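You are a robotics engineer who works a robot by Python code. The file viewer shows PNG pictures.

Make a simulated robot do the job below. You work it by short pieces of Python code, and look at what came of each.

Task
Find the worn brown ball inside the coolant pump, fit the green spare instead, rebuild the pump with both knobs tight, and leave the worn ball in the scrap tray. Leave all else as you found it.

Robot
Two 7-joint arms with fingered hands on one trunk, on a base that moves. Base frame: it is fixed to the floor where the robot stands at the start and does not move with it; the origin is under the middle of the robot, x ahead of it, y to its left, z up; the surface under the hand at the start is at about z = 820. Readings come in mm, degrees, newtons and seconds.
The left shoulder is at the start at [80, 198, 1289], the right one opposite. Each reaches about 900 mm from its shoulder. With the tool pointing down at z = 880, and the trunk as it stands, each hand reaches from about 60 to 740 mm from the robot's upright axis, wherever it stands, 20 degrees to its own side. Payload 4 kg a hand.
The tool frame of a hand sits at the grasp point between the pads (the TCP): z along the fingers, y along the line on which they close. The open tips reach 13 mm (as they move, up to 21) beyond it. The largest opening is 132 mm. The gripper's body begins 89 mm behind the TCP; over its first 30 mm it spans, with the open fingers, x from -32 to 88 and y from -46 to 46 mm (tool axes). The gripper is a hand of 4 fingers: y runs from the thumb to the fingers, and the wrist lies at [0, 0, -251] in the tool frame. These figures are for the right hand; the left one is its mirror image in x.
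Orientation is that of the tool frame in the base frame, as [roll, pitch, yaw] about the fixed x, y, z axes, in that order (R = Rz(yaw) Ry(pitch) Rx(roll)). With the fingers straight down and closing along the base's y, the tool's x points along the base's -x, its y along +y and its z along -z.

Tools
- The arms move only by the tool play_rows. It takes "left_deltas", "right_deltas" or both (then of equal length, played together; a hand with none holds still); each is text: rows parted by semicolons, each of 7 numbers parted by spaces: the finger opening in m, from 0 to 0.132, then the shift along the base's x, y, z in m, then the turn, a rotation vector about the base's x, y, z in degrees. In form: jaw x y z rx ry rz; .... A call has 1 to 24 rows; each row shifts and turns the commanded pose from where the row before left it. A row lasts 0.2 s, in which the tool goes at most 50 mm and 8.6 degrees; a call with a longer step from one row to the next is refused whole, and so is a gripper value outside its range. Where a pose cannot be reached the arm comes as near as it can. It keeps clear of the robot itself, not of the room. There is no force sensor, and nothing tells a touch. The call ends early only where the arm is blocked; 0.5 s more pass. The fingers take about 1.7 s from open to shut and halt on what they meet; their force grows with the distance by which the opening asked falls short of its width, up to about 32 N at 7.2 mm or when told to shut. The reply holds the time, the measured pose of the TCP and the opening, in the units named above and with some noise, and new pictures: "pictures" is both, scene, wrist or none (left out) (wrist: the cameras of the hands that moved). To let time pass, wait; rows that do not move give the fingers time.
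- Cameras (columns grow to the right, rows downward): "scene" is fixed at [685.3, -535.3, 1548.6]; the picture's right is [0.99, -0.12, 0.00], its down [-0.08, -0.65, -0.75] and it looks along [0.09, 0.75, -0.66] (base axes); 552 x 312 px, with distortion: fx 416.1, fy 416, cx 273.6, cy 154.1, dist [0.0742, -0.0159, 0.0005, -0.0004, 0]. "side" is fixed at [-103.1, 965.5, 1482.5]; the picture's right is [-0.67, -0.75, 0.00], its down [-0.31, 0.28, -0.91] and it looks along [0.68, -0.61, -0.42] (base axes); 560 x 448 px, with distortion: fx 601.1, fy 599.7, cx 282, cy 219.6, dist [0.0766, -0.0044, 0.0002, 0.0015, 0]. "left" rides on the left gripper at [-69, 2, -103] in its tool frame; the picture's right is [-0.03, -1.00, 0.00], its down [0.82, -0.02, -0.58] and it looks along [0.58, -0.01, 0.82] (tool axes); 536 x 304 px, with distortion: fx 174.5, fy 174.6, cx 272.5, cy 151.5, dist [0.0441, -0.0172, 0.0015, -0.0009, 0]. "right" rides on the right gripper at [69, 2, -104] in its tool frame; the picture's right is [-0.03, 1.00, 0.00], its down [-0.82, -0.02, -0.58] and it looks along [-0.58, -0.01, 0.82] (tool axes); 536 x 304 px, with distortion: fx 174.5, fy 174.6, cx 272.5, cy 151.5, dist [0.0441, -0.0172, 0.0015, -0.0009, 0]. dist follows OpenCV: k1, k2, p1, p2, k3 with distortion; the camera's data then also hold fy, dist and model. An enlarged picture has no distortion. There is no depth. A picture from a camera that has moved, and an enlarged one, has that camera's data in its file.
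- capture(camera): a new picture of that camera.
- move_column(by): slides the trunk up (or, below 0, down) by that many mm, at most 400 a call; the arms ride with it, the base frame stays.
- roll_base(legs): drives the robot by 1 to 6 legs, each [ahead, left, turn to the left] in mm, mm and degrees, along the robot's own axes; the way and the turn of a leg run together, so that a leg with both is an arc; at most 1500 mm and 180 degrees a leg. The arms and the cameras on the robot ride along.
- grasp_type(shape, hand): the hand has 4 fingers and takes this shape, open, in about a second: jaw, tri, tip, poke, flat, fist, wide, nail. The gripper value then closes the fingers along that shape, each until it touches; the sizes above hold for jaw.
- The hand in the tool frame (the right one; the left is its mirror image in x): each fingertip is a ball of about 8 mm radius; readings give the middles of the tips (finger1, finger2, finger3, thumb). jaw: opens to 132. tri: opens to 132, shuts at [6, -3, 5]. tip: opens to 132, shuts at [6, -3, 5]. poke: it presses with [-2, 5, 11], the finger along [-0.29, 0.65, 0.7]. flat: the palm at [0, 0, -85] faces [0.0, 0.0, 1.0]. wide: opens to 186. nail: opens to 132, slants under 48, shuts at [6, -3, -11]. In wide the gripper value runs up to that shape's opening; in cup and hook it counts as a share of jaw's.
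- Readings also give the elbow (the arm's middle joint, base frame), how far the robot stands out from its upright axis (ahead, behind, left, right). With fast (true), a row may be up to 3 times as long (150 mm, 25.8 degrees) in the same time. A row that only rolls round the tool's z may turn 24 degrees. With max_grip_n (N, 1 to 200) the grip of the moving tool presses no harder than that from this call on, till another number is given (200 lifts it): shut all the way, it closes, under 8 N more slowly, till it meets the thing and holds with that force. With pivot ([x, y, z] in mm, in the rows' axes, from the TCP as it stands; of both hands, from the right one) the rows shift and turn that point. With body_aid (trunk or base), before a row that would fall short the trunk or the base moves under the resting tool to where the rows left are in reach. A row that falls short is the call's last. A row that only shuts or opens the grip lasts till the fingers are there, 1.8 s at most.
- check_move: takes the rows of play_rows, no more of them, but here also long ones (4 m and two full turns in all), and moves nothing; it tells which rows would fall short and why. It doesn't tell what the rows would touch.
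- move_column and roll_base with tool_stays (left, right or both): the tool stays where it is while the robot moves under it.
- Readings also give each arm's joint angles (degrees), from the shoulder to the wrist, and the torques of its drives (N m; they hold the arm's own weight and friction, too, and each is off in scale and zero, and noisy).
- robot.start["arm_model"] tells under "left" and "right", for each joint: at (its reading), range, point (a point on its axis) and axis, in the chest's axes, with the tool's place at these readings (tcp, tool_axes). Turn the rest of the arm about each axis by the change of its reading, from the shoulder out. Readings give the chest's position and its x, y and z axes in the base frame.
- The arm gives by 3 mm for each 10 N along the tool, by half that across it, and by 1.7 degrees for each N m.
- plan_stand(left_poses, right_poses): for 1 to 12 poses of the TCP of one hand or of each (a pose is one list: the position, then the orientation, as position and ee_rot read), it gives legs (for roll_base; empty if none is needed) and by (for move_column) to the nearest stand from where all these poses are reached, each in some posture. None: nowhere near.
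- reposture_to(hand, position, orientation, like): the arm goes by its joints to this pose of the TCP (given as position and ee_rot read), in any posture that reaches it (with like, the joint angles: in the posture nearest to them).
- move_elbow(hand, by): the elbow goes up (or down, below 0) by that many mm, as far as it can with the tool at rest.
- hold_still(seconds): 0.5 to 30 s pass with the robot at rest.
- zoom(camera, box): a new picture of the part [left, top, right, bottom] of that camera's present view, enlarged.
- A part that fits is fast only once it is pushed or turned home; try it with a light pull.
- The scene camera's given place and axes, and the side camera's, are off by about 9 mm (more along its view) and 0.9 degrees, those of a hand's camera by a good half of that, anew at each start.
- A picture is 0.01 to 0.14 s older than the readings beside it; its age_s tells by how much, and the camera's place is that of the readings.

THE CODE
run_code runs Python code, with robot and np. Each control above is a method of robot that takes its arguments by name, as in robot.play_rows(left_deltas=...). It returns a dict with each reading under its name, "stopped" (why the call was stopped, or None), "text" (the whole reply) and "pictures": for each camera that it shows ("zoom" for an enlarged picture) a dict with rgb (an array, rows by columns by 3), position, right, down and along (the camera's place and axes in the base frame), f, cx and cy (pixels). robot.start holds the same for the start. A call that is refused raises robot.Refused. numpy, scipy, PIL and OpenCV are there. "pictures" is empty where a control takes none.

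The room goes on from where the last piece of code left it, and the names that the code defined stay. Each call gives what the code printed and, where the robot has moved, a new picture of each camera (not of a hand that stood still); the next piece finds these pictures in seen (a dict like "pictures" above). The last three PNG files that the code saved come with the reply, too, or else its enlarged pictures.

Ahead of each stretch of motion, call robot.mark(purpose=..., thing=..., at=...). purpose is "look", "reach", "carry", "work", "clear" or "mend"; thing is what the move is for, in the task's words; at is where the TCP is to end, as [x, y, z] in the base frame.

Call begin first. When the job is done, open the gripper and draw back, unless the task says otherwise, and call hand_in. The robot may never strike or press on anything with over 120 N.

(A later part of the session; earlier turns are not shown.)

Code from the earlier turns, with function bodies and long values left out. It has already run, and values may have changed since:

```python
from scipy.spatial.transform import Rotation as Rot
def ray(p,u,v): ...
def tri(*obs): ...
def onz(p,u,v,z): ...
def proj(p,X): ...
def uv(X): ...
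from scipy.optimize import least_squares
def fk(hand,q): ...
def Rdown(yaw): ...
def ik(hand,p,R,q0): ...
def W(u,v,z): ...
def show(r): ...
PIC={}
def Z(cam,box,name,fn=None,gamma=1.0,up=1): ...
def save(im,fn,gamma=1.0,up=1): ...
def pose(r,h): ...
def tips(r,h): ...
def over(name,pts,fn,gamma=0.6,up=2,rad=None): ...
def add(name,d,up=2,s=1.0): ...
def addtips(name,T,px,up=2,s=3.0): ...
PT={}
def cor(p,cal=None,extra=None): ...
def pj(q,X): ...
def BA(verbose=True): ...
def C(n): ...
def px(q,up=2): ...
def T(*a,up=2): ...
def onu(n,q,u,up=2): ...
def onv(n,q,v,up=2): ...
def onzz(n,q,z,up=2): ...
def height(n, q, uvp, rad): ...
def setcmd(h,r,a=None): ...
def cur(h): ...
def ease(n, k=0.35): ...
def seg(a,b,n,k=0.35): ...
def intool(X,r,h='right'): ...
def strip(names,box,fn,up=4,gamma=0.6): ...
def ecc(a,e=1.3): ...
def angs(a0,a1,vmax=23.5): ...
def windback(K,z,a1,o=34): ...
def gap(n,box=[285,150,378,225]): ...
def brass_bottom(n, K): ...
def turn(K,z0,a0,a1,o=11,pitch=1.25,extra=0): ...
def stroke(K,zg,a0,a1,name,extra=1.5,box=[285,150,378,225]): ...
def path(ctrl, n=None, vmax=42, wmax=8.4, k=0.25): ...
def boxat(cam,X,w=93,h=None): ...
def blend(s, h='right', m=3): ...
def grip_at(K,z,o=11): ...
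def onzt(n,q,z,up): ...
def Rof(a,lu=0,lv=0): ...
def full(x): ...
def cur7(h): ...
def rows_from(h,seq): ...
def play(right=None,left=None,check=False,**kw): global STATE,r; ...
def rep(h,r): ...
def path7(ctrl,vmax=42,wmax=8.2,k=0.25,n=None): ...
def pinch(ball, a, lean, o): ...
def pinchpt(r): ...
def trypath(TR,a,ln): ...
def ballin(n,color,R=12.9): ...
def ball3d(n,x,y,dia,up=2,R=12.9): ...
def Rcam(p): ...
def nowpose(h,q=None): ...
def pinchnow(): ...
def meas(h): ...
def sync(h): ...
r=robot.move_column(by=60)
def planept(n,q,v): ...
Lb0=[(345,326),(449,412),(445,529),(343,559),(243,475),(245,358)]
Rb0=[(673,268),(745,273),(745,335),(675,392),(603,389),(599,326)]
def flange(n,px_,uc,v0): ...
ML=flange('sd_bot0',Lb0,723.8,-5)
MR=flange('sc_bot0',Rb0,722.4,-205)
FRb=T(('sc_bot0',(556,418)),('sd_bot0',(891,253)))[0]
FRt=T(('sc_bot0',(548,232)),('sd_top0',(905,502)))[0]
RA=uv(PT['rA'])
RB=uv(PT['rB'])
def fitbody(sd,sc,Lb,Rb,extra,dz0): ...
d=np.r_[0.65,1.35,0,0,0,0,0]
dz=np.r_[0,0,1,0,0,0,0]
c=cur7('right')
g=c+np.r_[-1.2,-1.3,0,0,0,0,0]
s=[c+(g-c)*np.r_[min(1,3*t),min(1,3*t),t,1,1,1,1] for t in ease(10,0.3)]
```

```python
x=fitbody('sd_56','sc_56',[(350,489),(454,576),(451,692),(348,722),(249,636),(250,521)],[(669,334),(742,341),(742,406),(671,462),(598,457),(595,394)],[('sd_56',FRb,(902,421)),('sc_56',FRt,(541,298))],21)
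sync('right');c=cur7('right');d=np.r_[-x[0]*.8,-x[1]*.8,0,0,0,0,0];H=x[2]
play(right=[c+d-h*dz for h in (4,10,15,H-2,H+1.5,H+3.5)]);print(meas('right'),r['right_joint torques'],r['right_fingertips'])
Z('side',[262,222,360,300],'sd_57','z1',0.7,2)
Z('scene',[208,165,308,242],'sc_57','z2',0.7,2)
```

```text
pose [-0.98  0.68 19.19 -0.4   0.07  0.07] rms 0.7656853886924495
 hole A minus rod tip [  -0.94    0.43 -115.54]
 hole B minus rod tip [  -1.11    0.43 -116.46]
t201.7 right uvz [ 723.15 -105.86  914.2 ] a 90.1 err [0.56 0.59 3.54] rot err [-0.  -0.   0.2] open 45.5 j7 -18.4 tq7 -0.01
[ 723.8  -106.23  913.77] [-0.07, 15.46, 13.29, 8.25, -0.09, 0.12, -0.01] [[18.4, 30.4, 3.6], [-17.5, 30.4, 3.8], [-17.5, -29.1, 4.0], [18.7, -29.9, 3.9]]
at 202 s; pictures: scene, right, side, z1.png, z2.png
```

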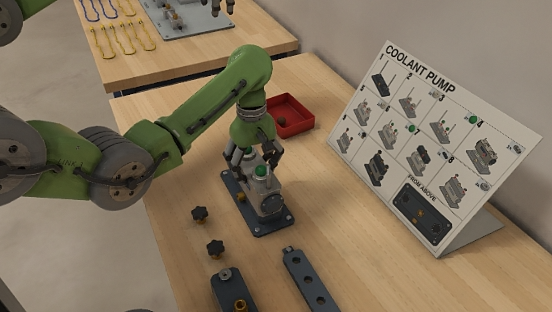

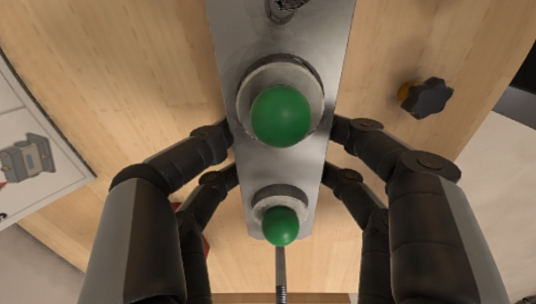

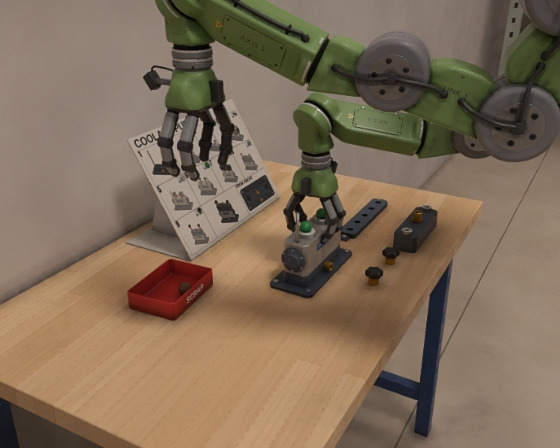

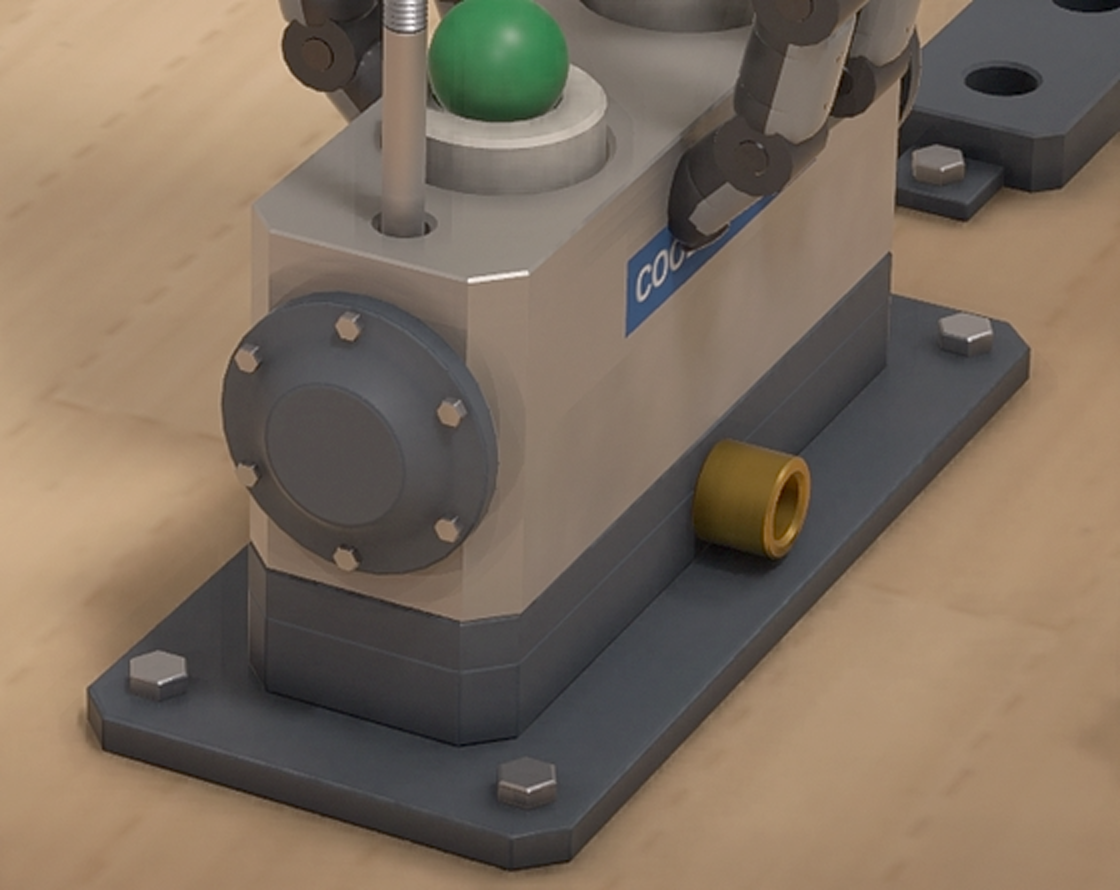

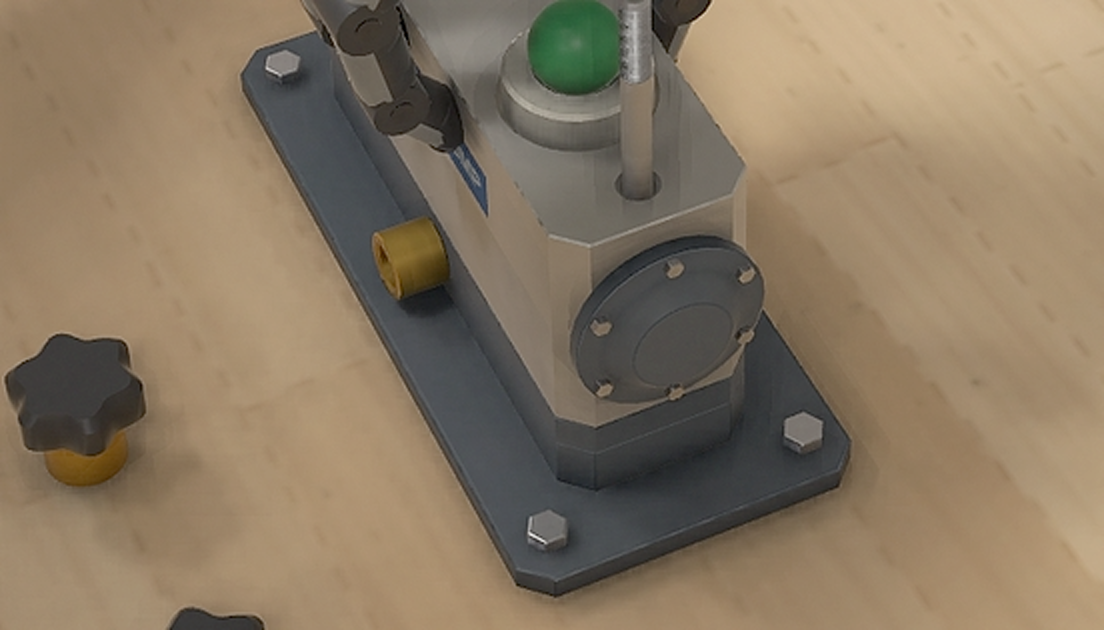

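```python
robot.mark(purpose='clear',thing='pump body',at=list(W(723,-105,1030)))
c=cur7('right');play(right=[np.r_[c[:2],c[2]+1,c[3],58,0,0],np.r_[c[:2],c[2]+2,c[3],80,0,0]])
sync('right');c=cur7('right')
PCV=np.array([575.2,-377.0])
robot.mark(purpose='reach',thing='pump cover',at=list(W(*PCV,849)))
ctrl=[c,[c[0],c[1],1000,90.1,82],[715,-125,1055,90.1,82],[620,-270,1020,90.2,82],[*PCV,960,90.2,82],[*PCV,882,90.2,80]]
s=path7(ctrl,k=0.2);print(np.array(s).round()[:,:5])
play(right=s);print(meas('right'))
Z('right',[200,0,360,304],'r_58','z1',0.6,3)
Z('side',[262,160,360,238],'sd_58','z2',0.6,2)
Z('scene',[205,130,305,200],'sc_58','z3',0.6,2)
```

```text
t202.6 right uvz [ 723.1  -105.42  914.1 ] a 90.1 err [0.51 1.03 1.44] rot err [-0.1  0.   0.2] open 55.3 j7 -18.4 tq7 -0.01
[[ 724. -106.  927.   90.   80.]
 [ 723. -107.  954.   90.   81.]
 [ 721. -112.  994.   90.   82.]
 [ 711. -129. 1028.   90.   82.]
 [ 691. -161. 1038.   90.   82.]
 [ 670. -195. 1035.   90.   82.]
 [ 650. -228. 1027.   90.   82.]
 [ 631. -261. 1015.   90.   82.]
 [ 613. -295. 1001.   90.   82.]
 [ 598. -326.  983.   90.   82.]
 [ 585. -354.  957.   90.   82.]
 [ 578. -371.  922.   90.   81.]
 [ 575. -376.  895.   90.   80.]
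 [ 575. -377.  882.   90.   80.]]
t206.6 right uvz [ 574.57 -376.46  883.1 ] a 90.2 err [-0.63  0.54  1.1 ] rot err [-0.1  0.   0.1] open 80.5 j7 -56.8 tq7 0.06
[ 574.07 -376.66  883.14]
at 207 s; pictures: scene, right, side, z1.png, z2.png, z3.png
```

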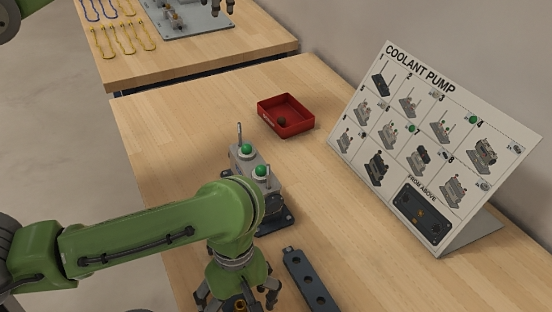

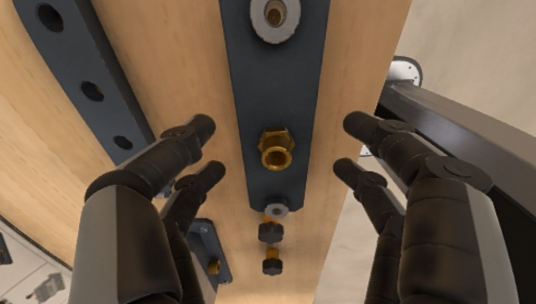

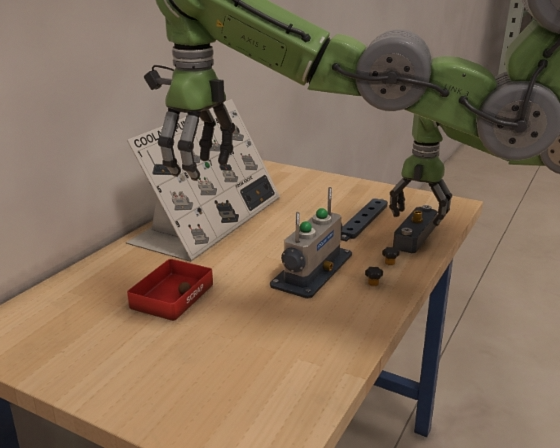

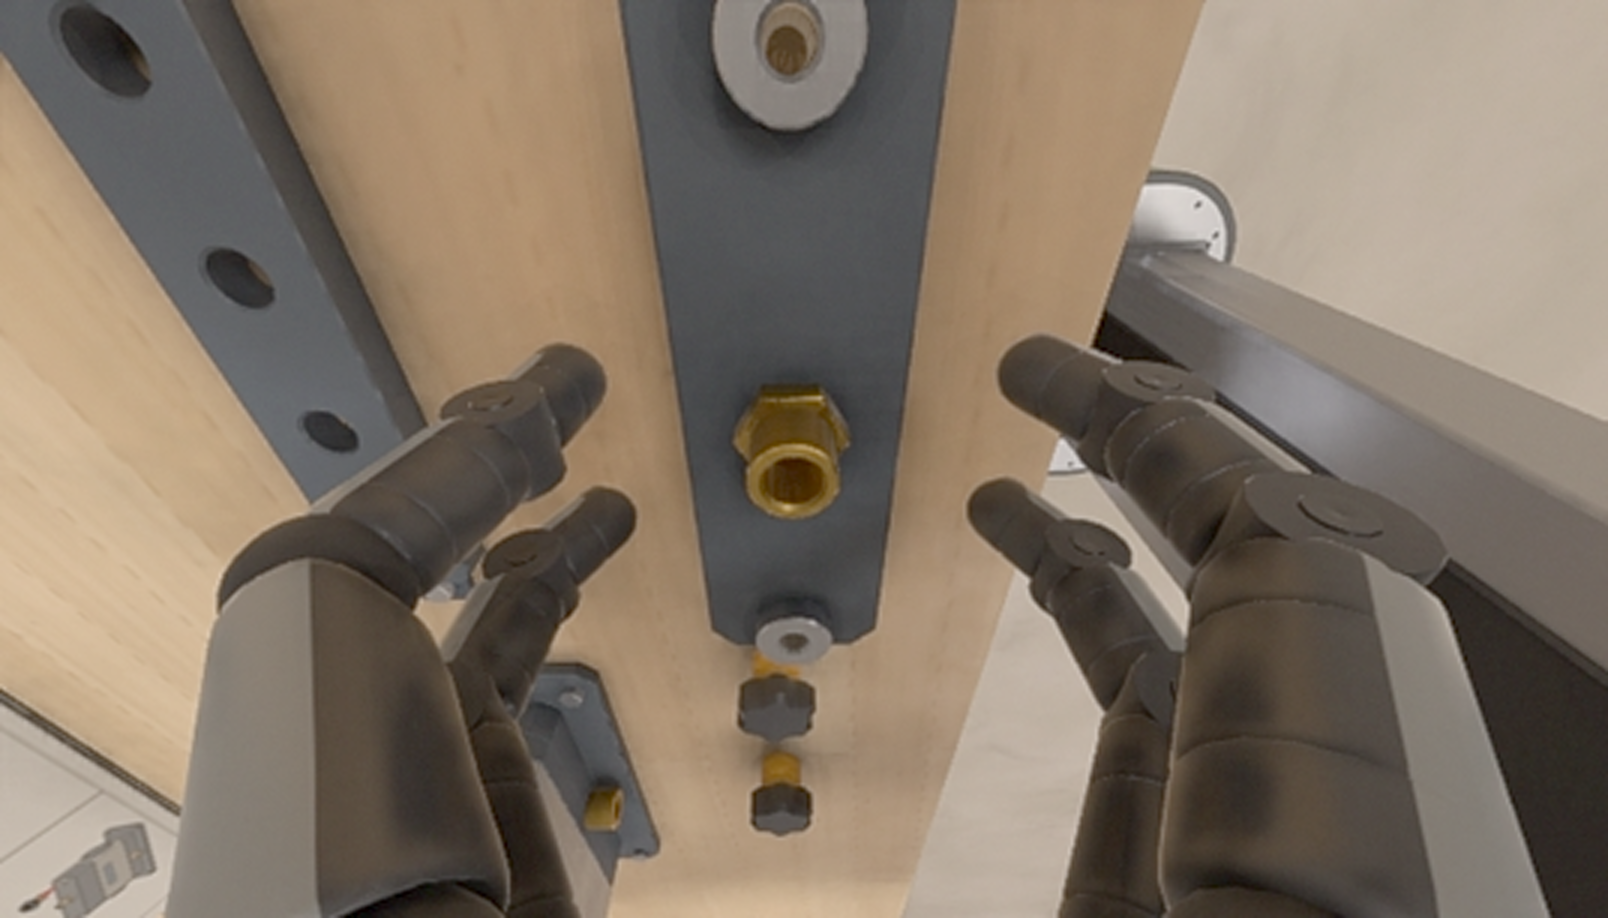

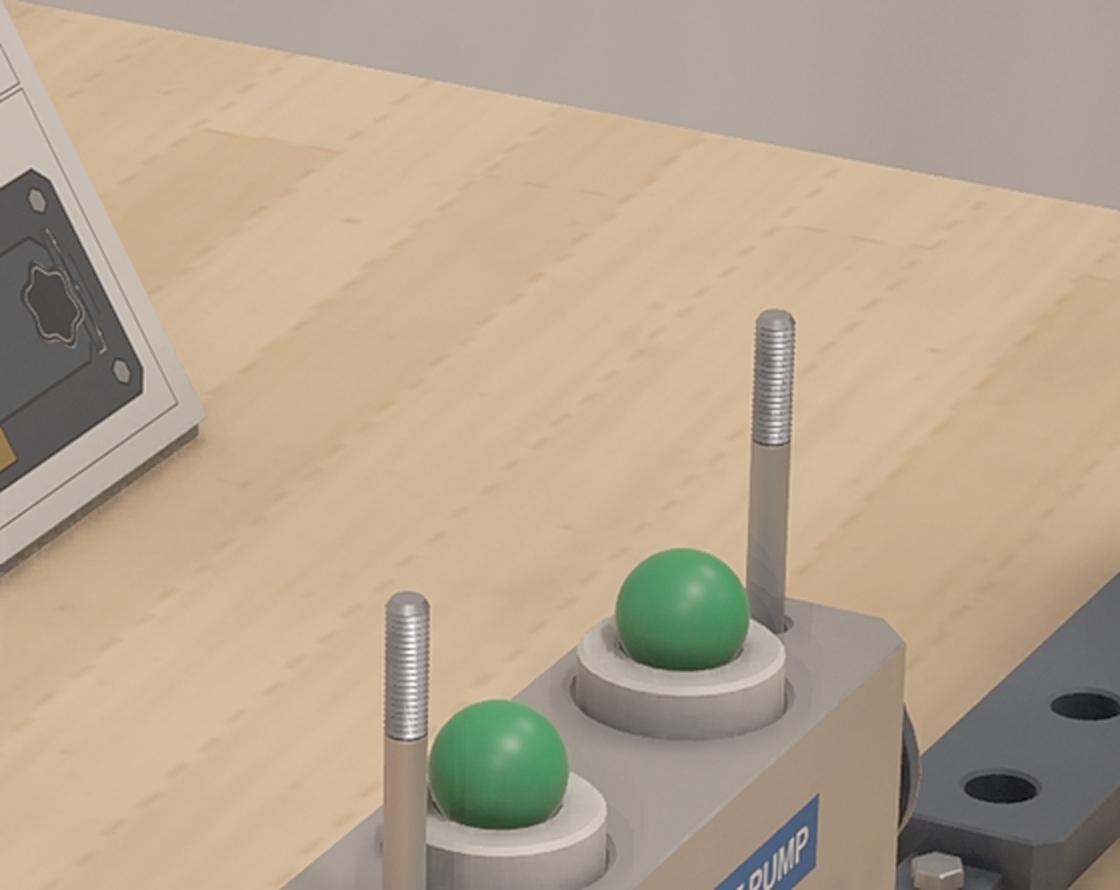

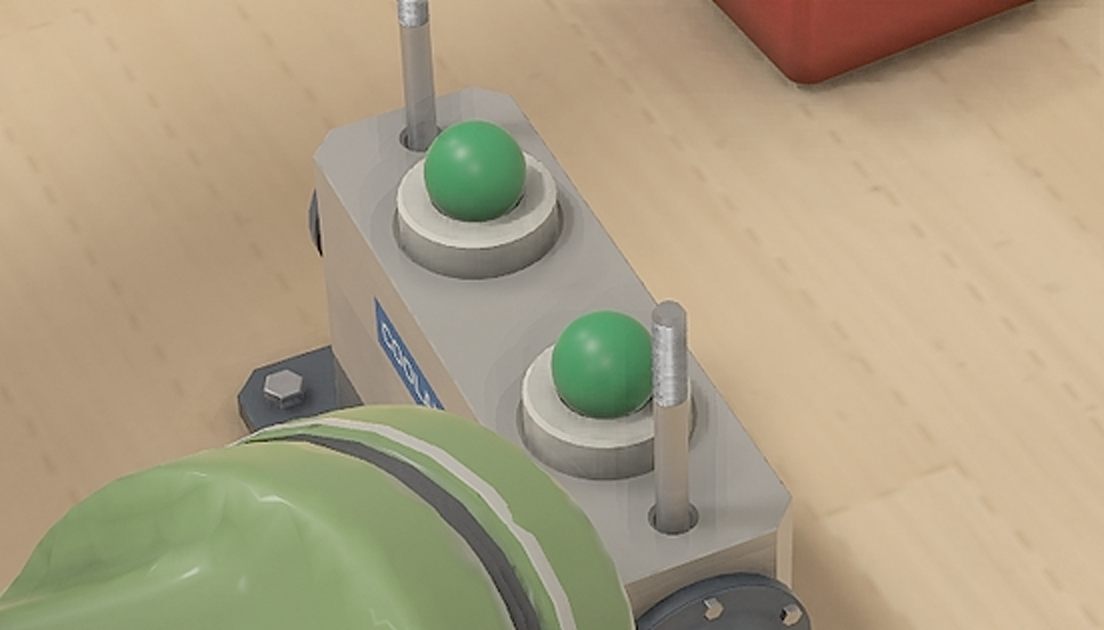

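```python
o1=onzz('r_58',(793,480),884.2,3);o0=onzz('r_36',(808,620),884.2,3);print(o1,o0,uv(nowpose('right',PIC['r_36'])[0]))
sync('right');c=cur7('right');g=np.r_[o1[0]+0.3,o1[1]-4.5,849.5,90.2,68,0,0]
play(right=[c+(g-c)*t for t in ease(4)]);print(meas('right'))
Z('right',[200,0,360,304],'r_59')
c=cur7('right');c[4]=36;play(right=[c]);print(r['right_fingertips'])
robot.mark(purpose='carry',thing='pump cover back onto the rods',at=list(W(722.9,-109.7,954)))
c=cur7('right');play(right=[c+h*dz for h in (2,6,12,18)]);print(meas('right'),r['right_fingertips'],r['right_joint torques'])
Z('right',[200,0,360,304],'r_60','z1',0.6,3)
Z('right',[250,0,312,40],'r_60h','z2',0.6,2)
save(PIC['r_59']['rgb'],'z3',0.6,2)
```

```text
[ 575.06 -373.54  884.2 ] [ 574.61 -372.3   884.2 ] [ 575.15 -377.94  847.21]
t207.7 right uvz [ 576.82 -378.2   847.6 ] a 90.2 err [ 1.46 -0.16 -1.9 ] rot err [0.  0.2 0. ] open 67.9 j7 -53.6 tq7 0.09
[ 576.56 -378.79  847.04]
t209.3 right uvz [ 576.75 -378.07  847.2 ] a 90.2 err [ 1.39 -0.03 -2.3 ] rot err [0.  0.2 0.1] open 49.6 j7 -53.6 tq7 0.07
[[17.4, 34.0, 4.6], [-17.1, 33.0, 4.3], [-18.2, -32.4, 3.5], [19.3, -31.0, 5.0]]
t211.2 right uvz [ 576.65 -378.99  866.5 ] a 90.2 err [ 1.29 -0.94 -1.  ] rot err [-0.1  0.1  0.1] open 49.6 j7 -56.1 tq7 0.06
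[ 576.72 -378.58  866.8 ] [[17.4, 34.0, 4.6], [-17.1, 33.0, 4.3], [-18.2, -32.4, 3.5], [19.3, -31.0, 5.0]] [-0.61, 5.36, 9.71, 8.2, 0.06, -0.11, 0.06]
at 211 s; pictures: scene, right, side, z1.png, z2.png, z3.png
```

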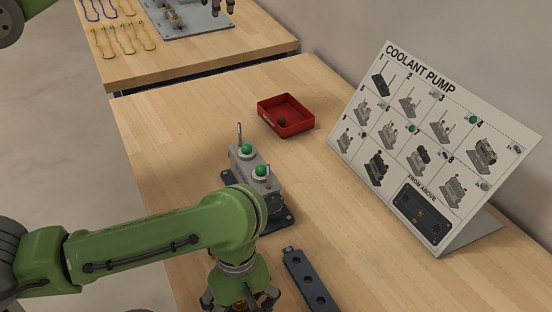

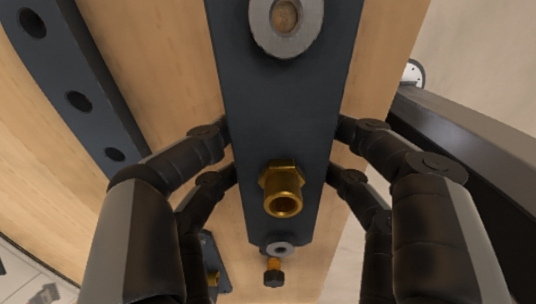

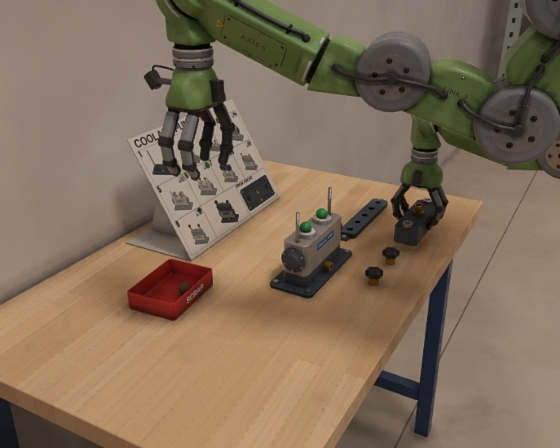

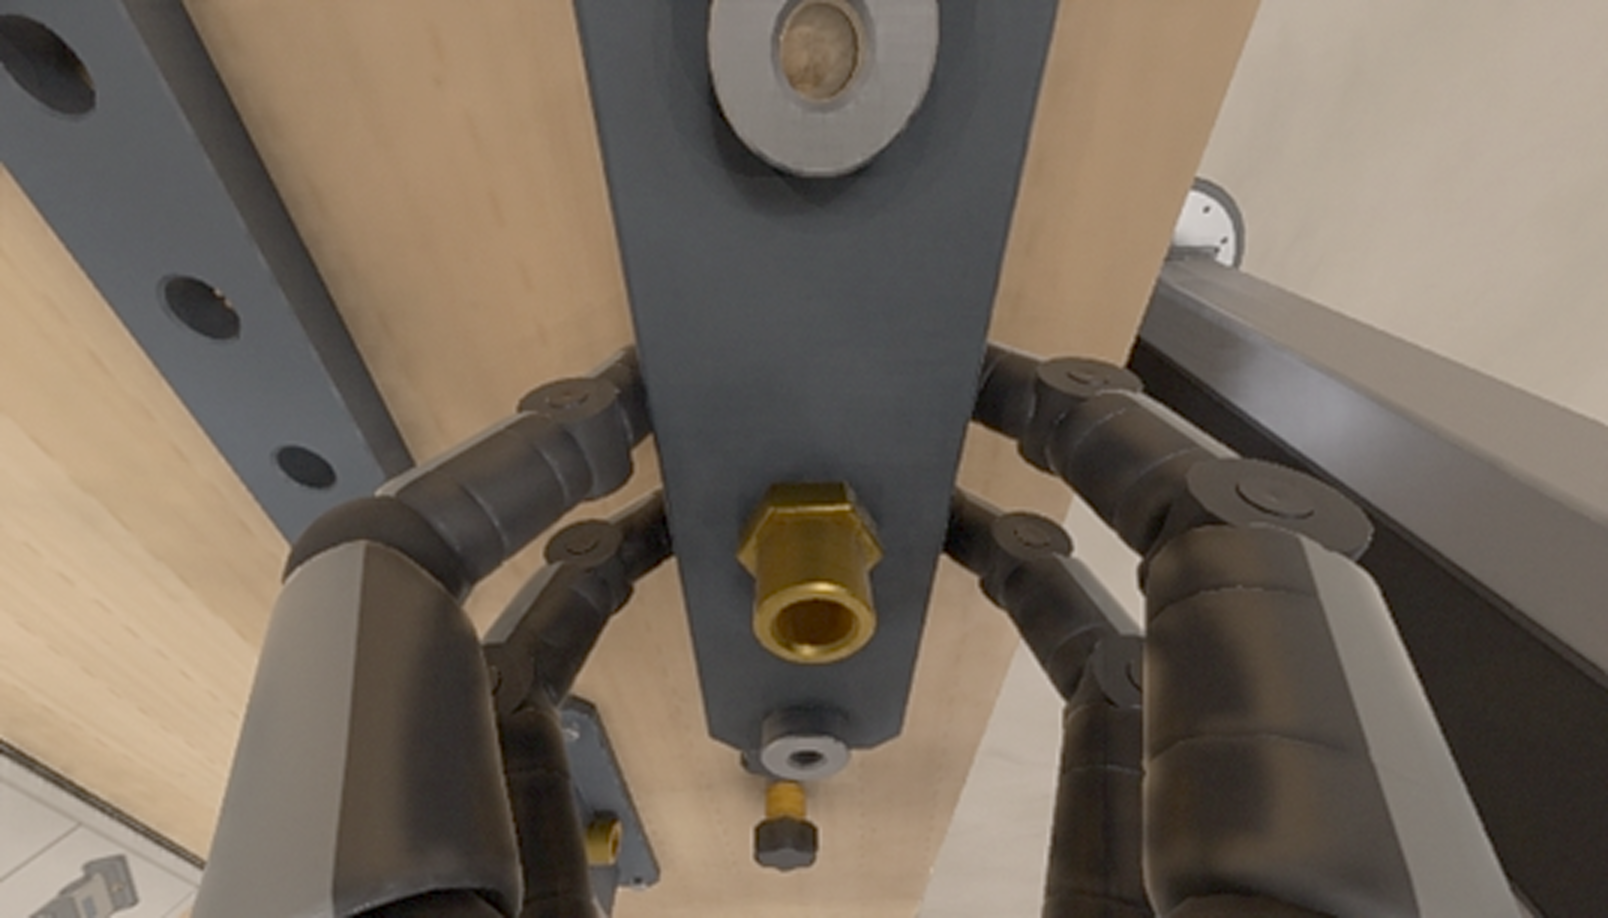

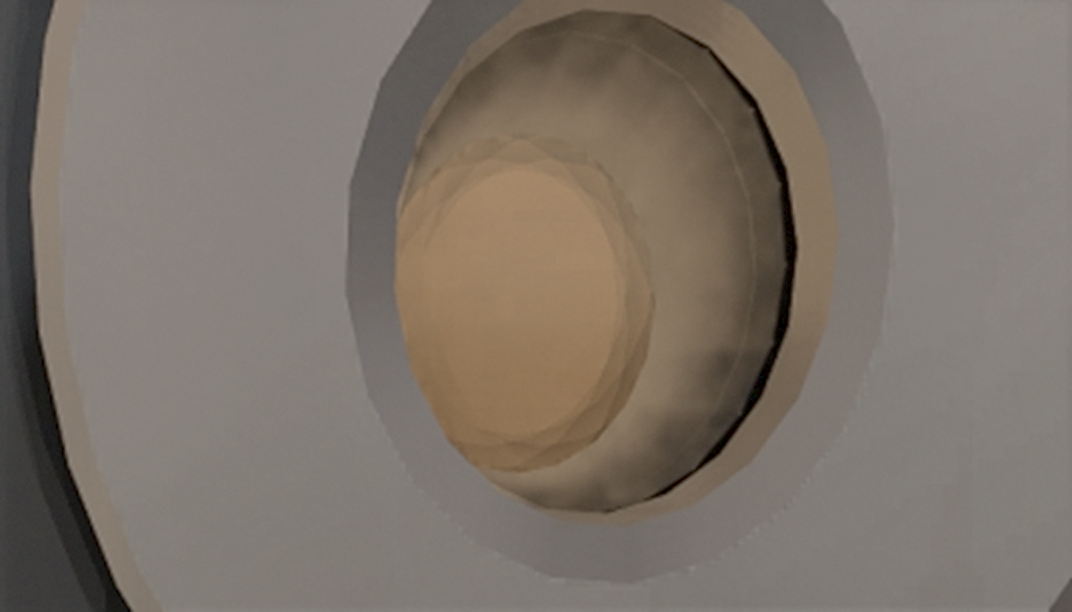

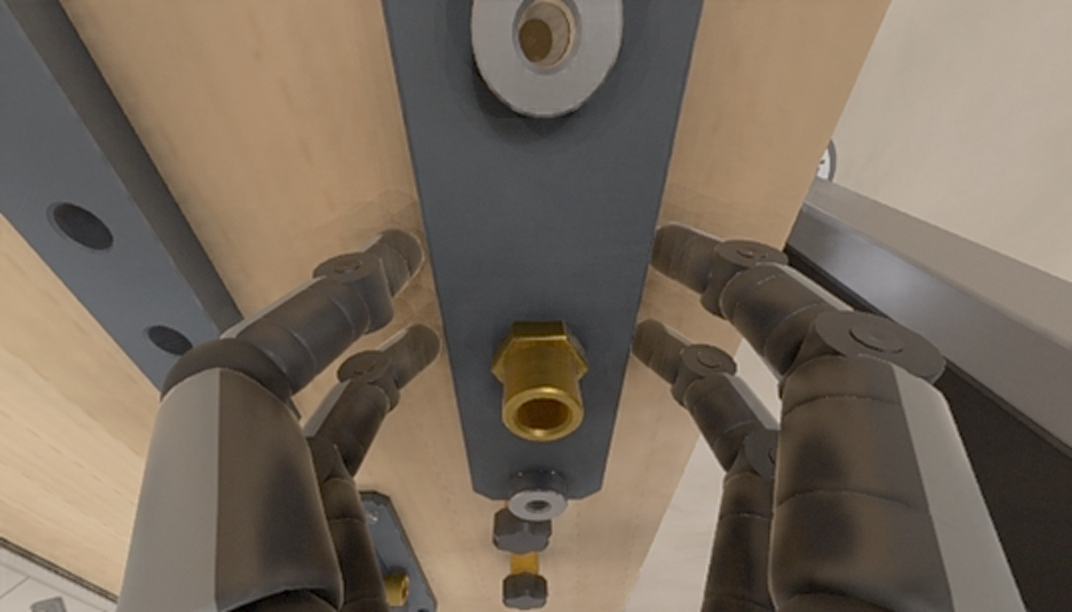

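```python
sync('right');c=cur7('right')
ctrl=[c,[c[0],c[1],950,90.2,36],[600,-320,1035,90.2,36],[690,-170,1042,90.1,36],[724,-110.5,1040,90.1,36],[724,-110.5,1028,90.1,36]]
s=path7(ctrl,vmax=30,k=0.3);print(np.array(s).round()[:,:3].T)
play(right=s);print(meas('right'),r['right_fingertips'])
Z('right',[200,0,360,304],'r_61')
Z('right',[250,0,312,40],'r_61h','z3',0.6,2)
Z('side',[262,152,360,230],'sd_61','z1',0.6,2)
Z('scene',[210,105,315,178],'sc_61','z2',0.6,2)
```

```text
[[ 577.  577.  578.  579.  583.  589.  598.  610.  623.  637.  651.  666.  681.  696.  707.  716.  722.  724.]
 [-379. -378. -376. -372. -363. -349. -331. -309. -285. -260. -235. -210. -184. -160. -139. -124. -114. -110.]
 [ 874.  886.  904.  927.  954.  979. 1000. 1015. 1026. 1033. 1037. 1039. 1040. 1040. 1040. 1038. 1034. 1028.]]
t216.0 right uvz [ 724.13 -108.22 1027.9 ] a 90.1 err [ 0.13  2.28 -0.1 ] rot err [-0.2  0.   0.1] open 49.8 j7 -42.8 tq7 0.01
[ 723.88 -108.89 1027.11] [[17.4, 34.0, 4.6], [-17.1, 33.0, 4.3], [-18.2, -32.4, 3.5], [19.3, -31.0, 5.0]]
at 216 s; pictures: scene, right, side, z3.png, z1.png, z2.png
```

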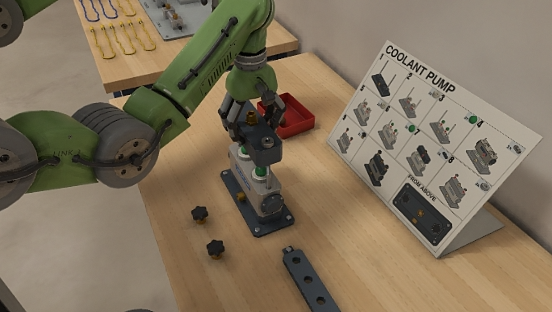

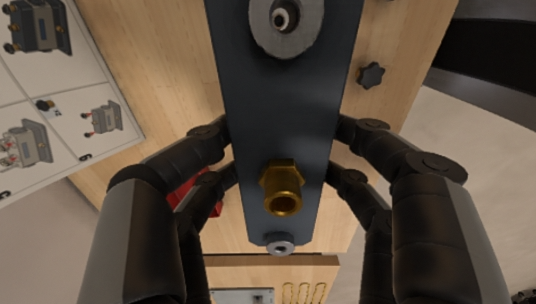

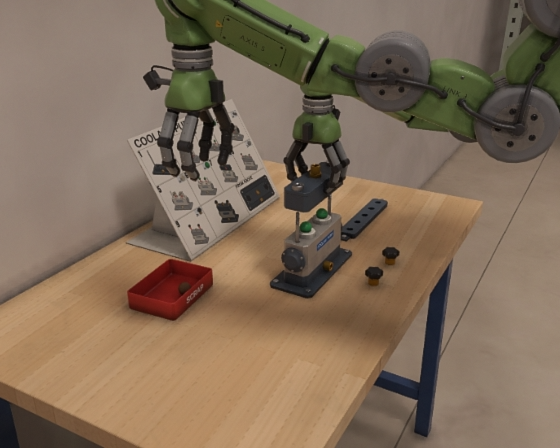

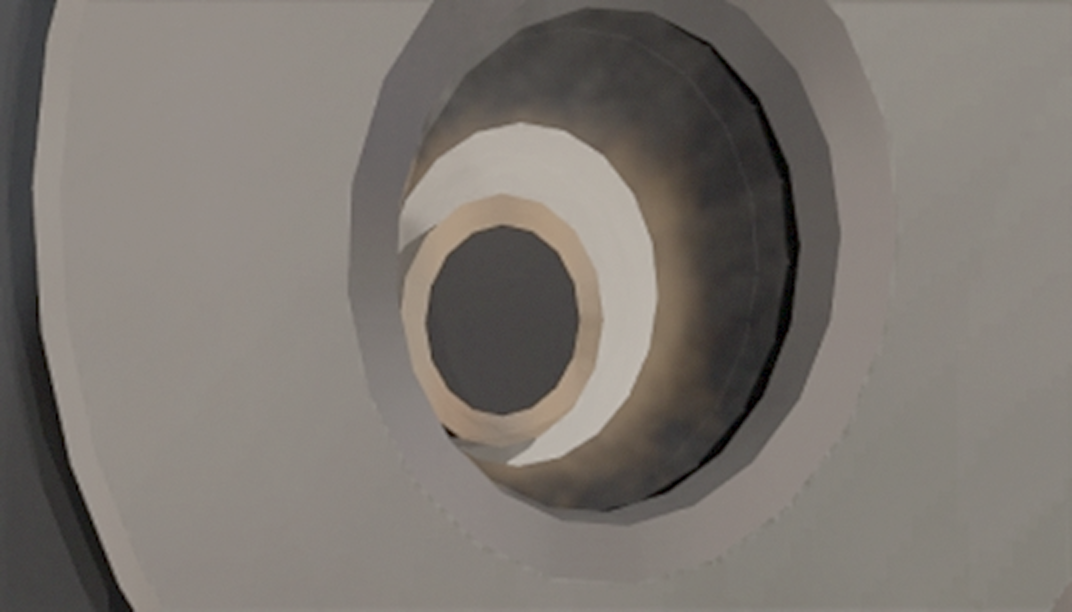

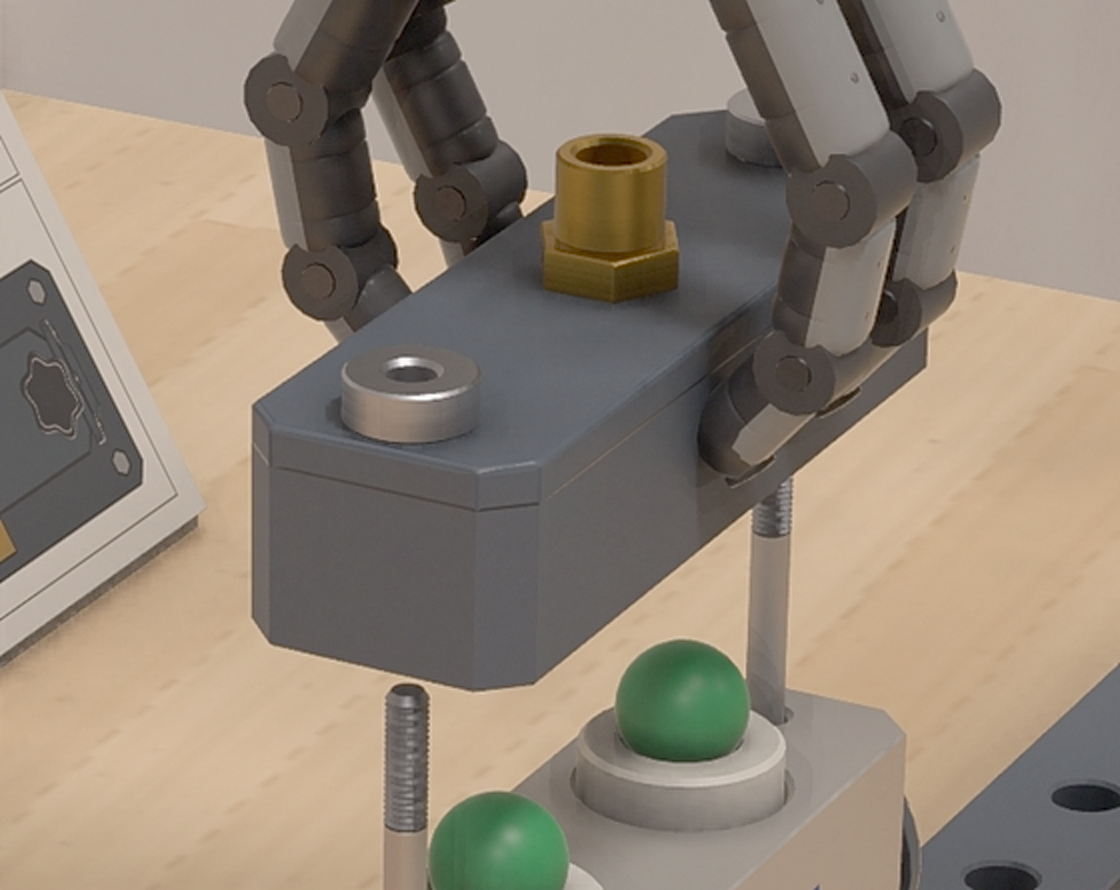

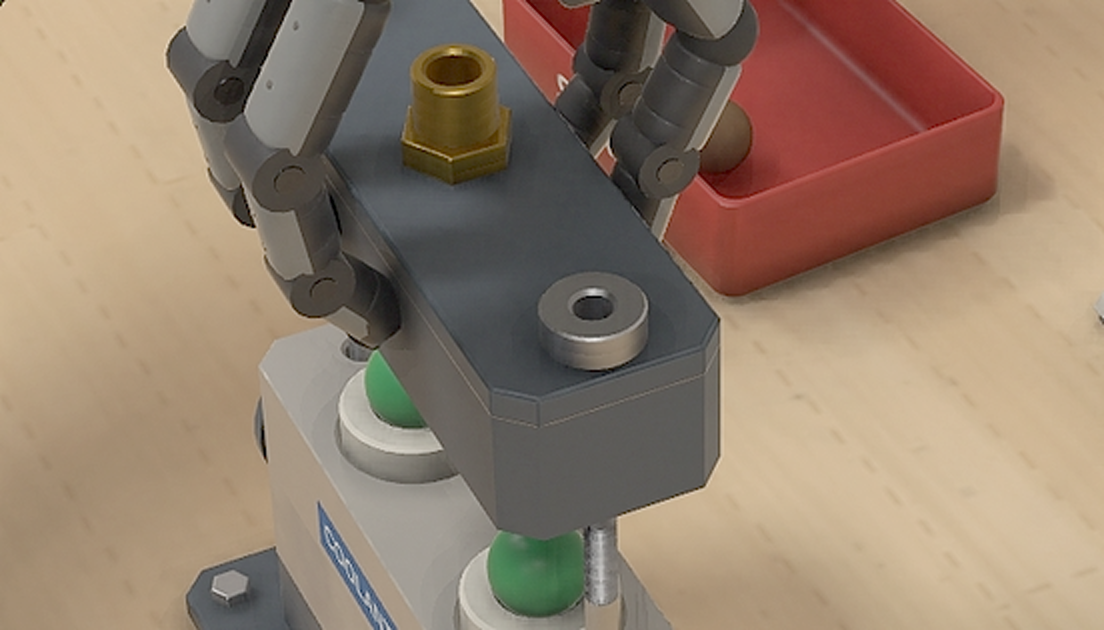

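```python
MC=dict(out=T(('sd_top1',(600,312)),('sc_top1',(532,279)))[0],FL=T(('sd_top1',(530,630)),('sc_top1',(314,203)))[0],FL2=T(('sd_top1',(471,638)),('sc_top1',(328,177)))[0],
 BL=T(('sd_top1',(252,568)),('sc_top1',(503,142)))[0],FR=T(('sd_top1',(914,310)),('sc_top1',(566,597)))[0],FR2=T(('sd_top1',(893,286)),('sc_top1',(612,605)))[0],BR=T(('sd_top1',(660,254)),('sc_top1',(778,525)))[0])
print(MC)
def fitcover(obs,dz0):
    c0=np.array([723.1,-105.1,945.])
    def tf(x,X): return Rot.from_rotvec(np.radians(x[3:])).apply(X-c0)+c0+x[:3]
    Q={n:C(n) for n in {o[0] for o in obs}}
    f=lambda x: np.r_[np.concatenate([pj(Q[n],W(*tf(x,MC[k])))-px(q) for n,k,q in obs]),x[3:5]/1.0]
    s=least_squares(f,[0,0,dz0,0,0,0]);x=s.x
    print('pose',x,'rms',np.sqrt(np.mean(s.fun**2)))
    for nm,R_ in(('A',RA),('B',RB)): print(' hole',nm,'minus rod tip',tf(x,np.r_[R_[:2],924.6])-R_)
    return x,tf
x,tf=fitcover([('sd_61','out',(611,154)),('sd_61','FL',(540,465)),('sd_61','FL2',(477,473)),('sd_61','BL',(252,405)),('sd_61','BR',(672,115)),('sc_61','out',(453,66)),('sc_61','FR',(490,391)),('sc_61','FR2',(538,397)),('sc_61','BR',(719,318))],76)
print('spacer B minus its hole',onzz('sd_61',(411,369),tf(x,np.r_[RB[:2],975.0])[2])-tf(x,np.r_[RB[:2],975.0]),'at start',onzz('sd_top1',(406,538),975.0)-np.r_[RB[:2],975.0])
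```

```text
{'out': array([ 723.1 , -104.98,  989.46]), 'FL': array([696.2 , -24.03, 964.85]), 'FL2': array([703.49, -15.72, 965.08]), 'BL': array([750.8 , -22.49, 964.96]), 'FR': array([ 694.49, -186.19,  965.39]), 'FR2': array([ 702.5 , -193.92,  966.  ]), 'BR': array([ 749.18, -186.9 ,  965.68])}
pose [ 0.05  0.53 75.7  -0.55 -0.55  0.01] rms 0.6905035620112256
 hole A minus rod tip [ 0.25  0.33 11.75]
 hole B minus rod tip [ 0.24  0.33 10.46]
spacer B minus its hole [-0.18  0.34  0.  ] at start [-0.71  1.49  0.  ]
at 216 s; pictures: none, as the robot has not moved
```

```python
sync('right');c=cur7('right');t0=np.array(r['right_joint torques']);z0=c[2]
play(right=[c-h*dz for h in (3,8,12,15,19)]);m=meas('right');print(m,r['right_joint torques'],t0)
Z('right',[250,0,312,40],'r_62h','z1',0.6,2)
ok=abs(m[2]-(z0-19))<2.5 and r['right_joint torques'][3]>t0[3]-2.2
print(ok)
Z('side',[262,152,360,230],'sd_62','z2',0.6,2)
```

```text
t217.2 right uvz [ 724.19 -110.15 1008.9 ] a 90.1 err [ 0.31 -1.26  0.79] rot err [-0.2  0.1  0.2] open 49.4 j7 -38.9 tq7 0.09
[ 723.76 -110.   1009.14] [0.18, 14.54, 14.02, 8.26, 0.0, -0.1, 0.09] [-0.07 14.47 14.19  7.61 -0.08  0.    0.01]
True
at 217 s; pictures: scene, right, side, z1.png, z2.png
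```

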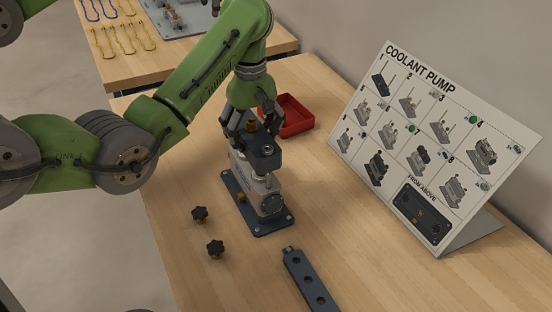

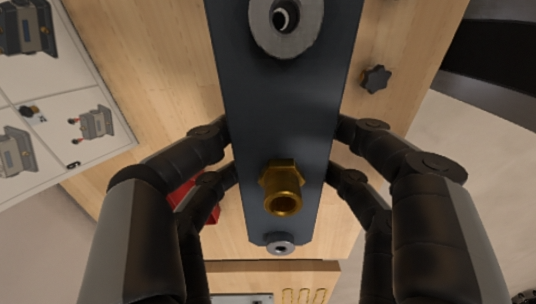

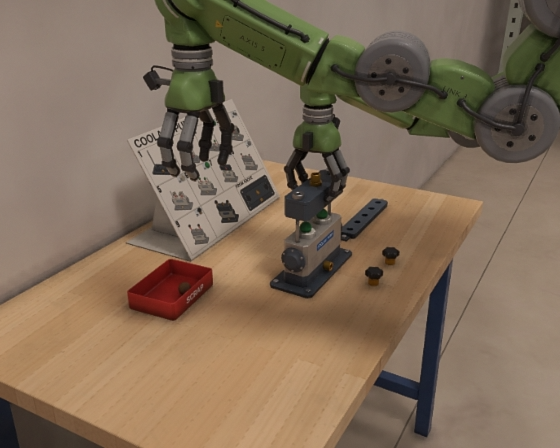

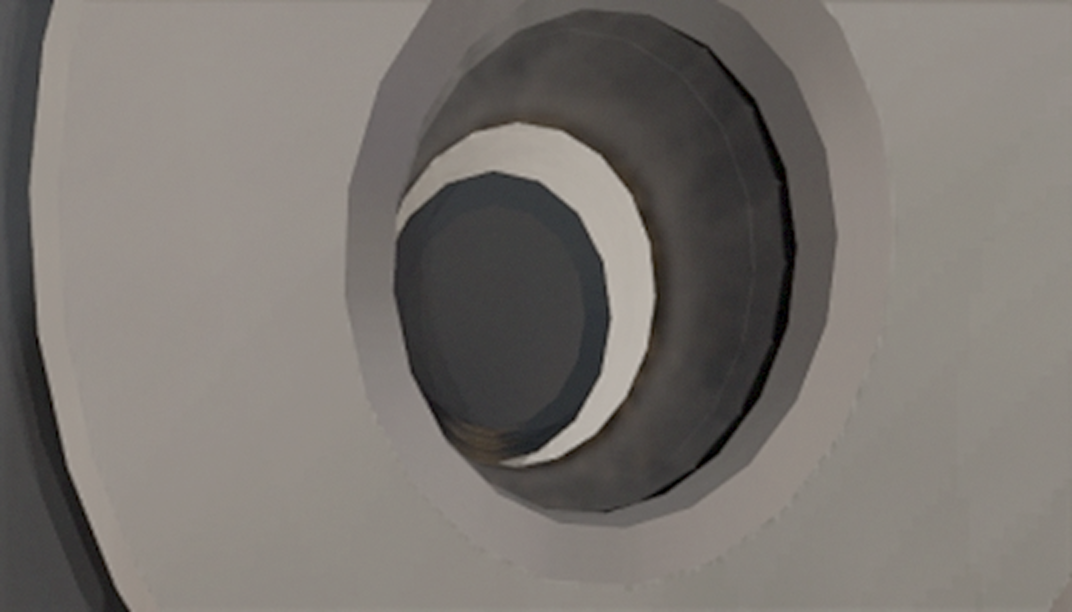

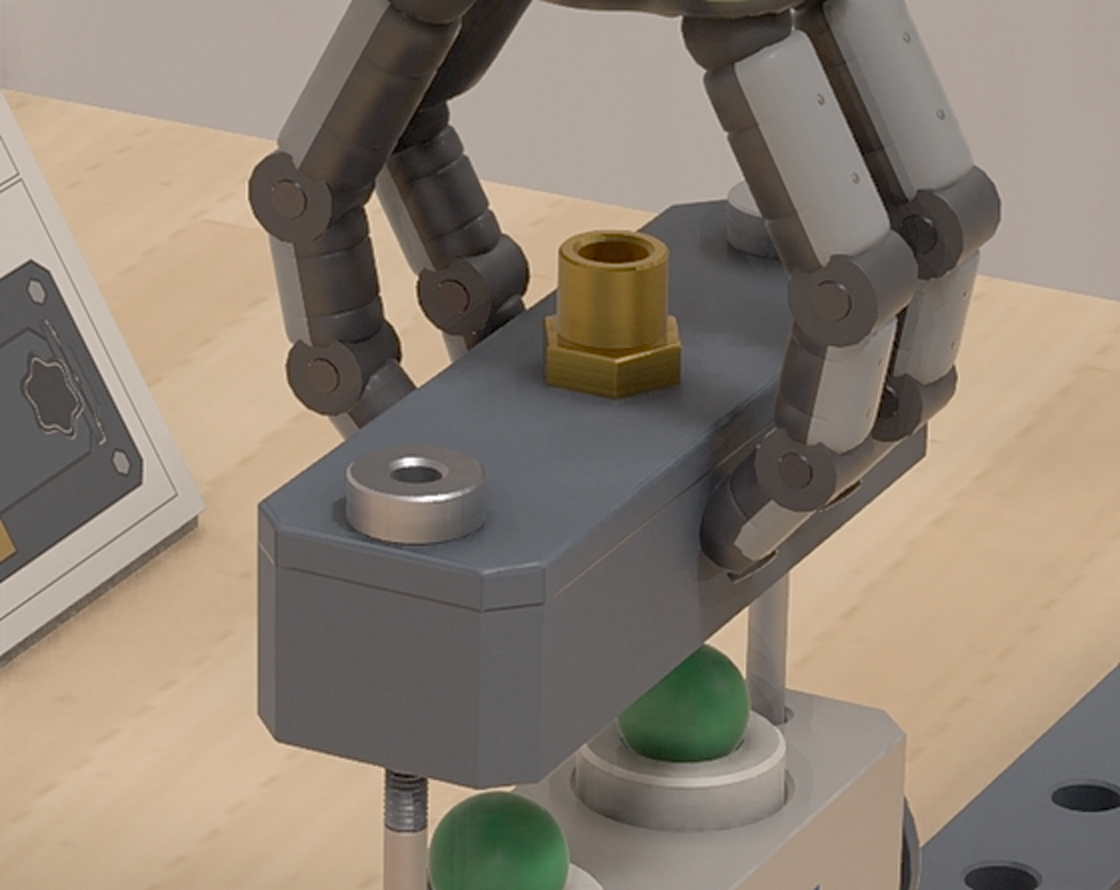

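```python
c=cur7('right');d=np.r_[1.0,0.8,0,0,0,0,0]
play(right=[c+d*t-h*dz for t,h in ((.6,5),(1,14),(1,23),(1,29))]);print(meas('right'),r['right_joint torques'])
Z('right',[250,0,312,40],'r_63h','z1',0.6,2)
Z('side',[262,172,360,250],'sd_63','z2',0.6,2)
```

```text
t218.5 right uvz [ 724.82 -108.35  978.9 ] a 90.1 err [-0.06 -0.27 -0.21] rot err [-0.2  0.1  0.1] open 49.3 j7 -33.9 tq7 -0.03
[ 724.38 -108.74  979.08] [-0.05, 15.22, 13.94, 8.5, -0.1, 0.01, -0.03]
at 218 s; pictures: scene, right, side, z1.png, z2.png
```

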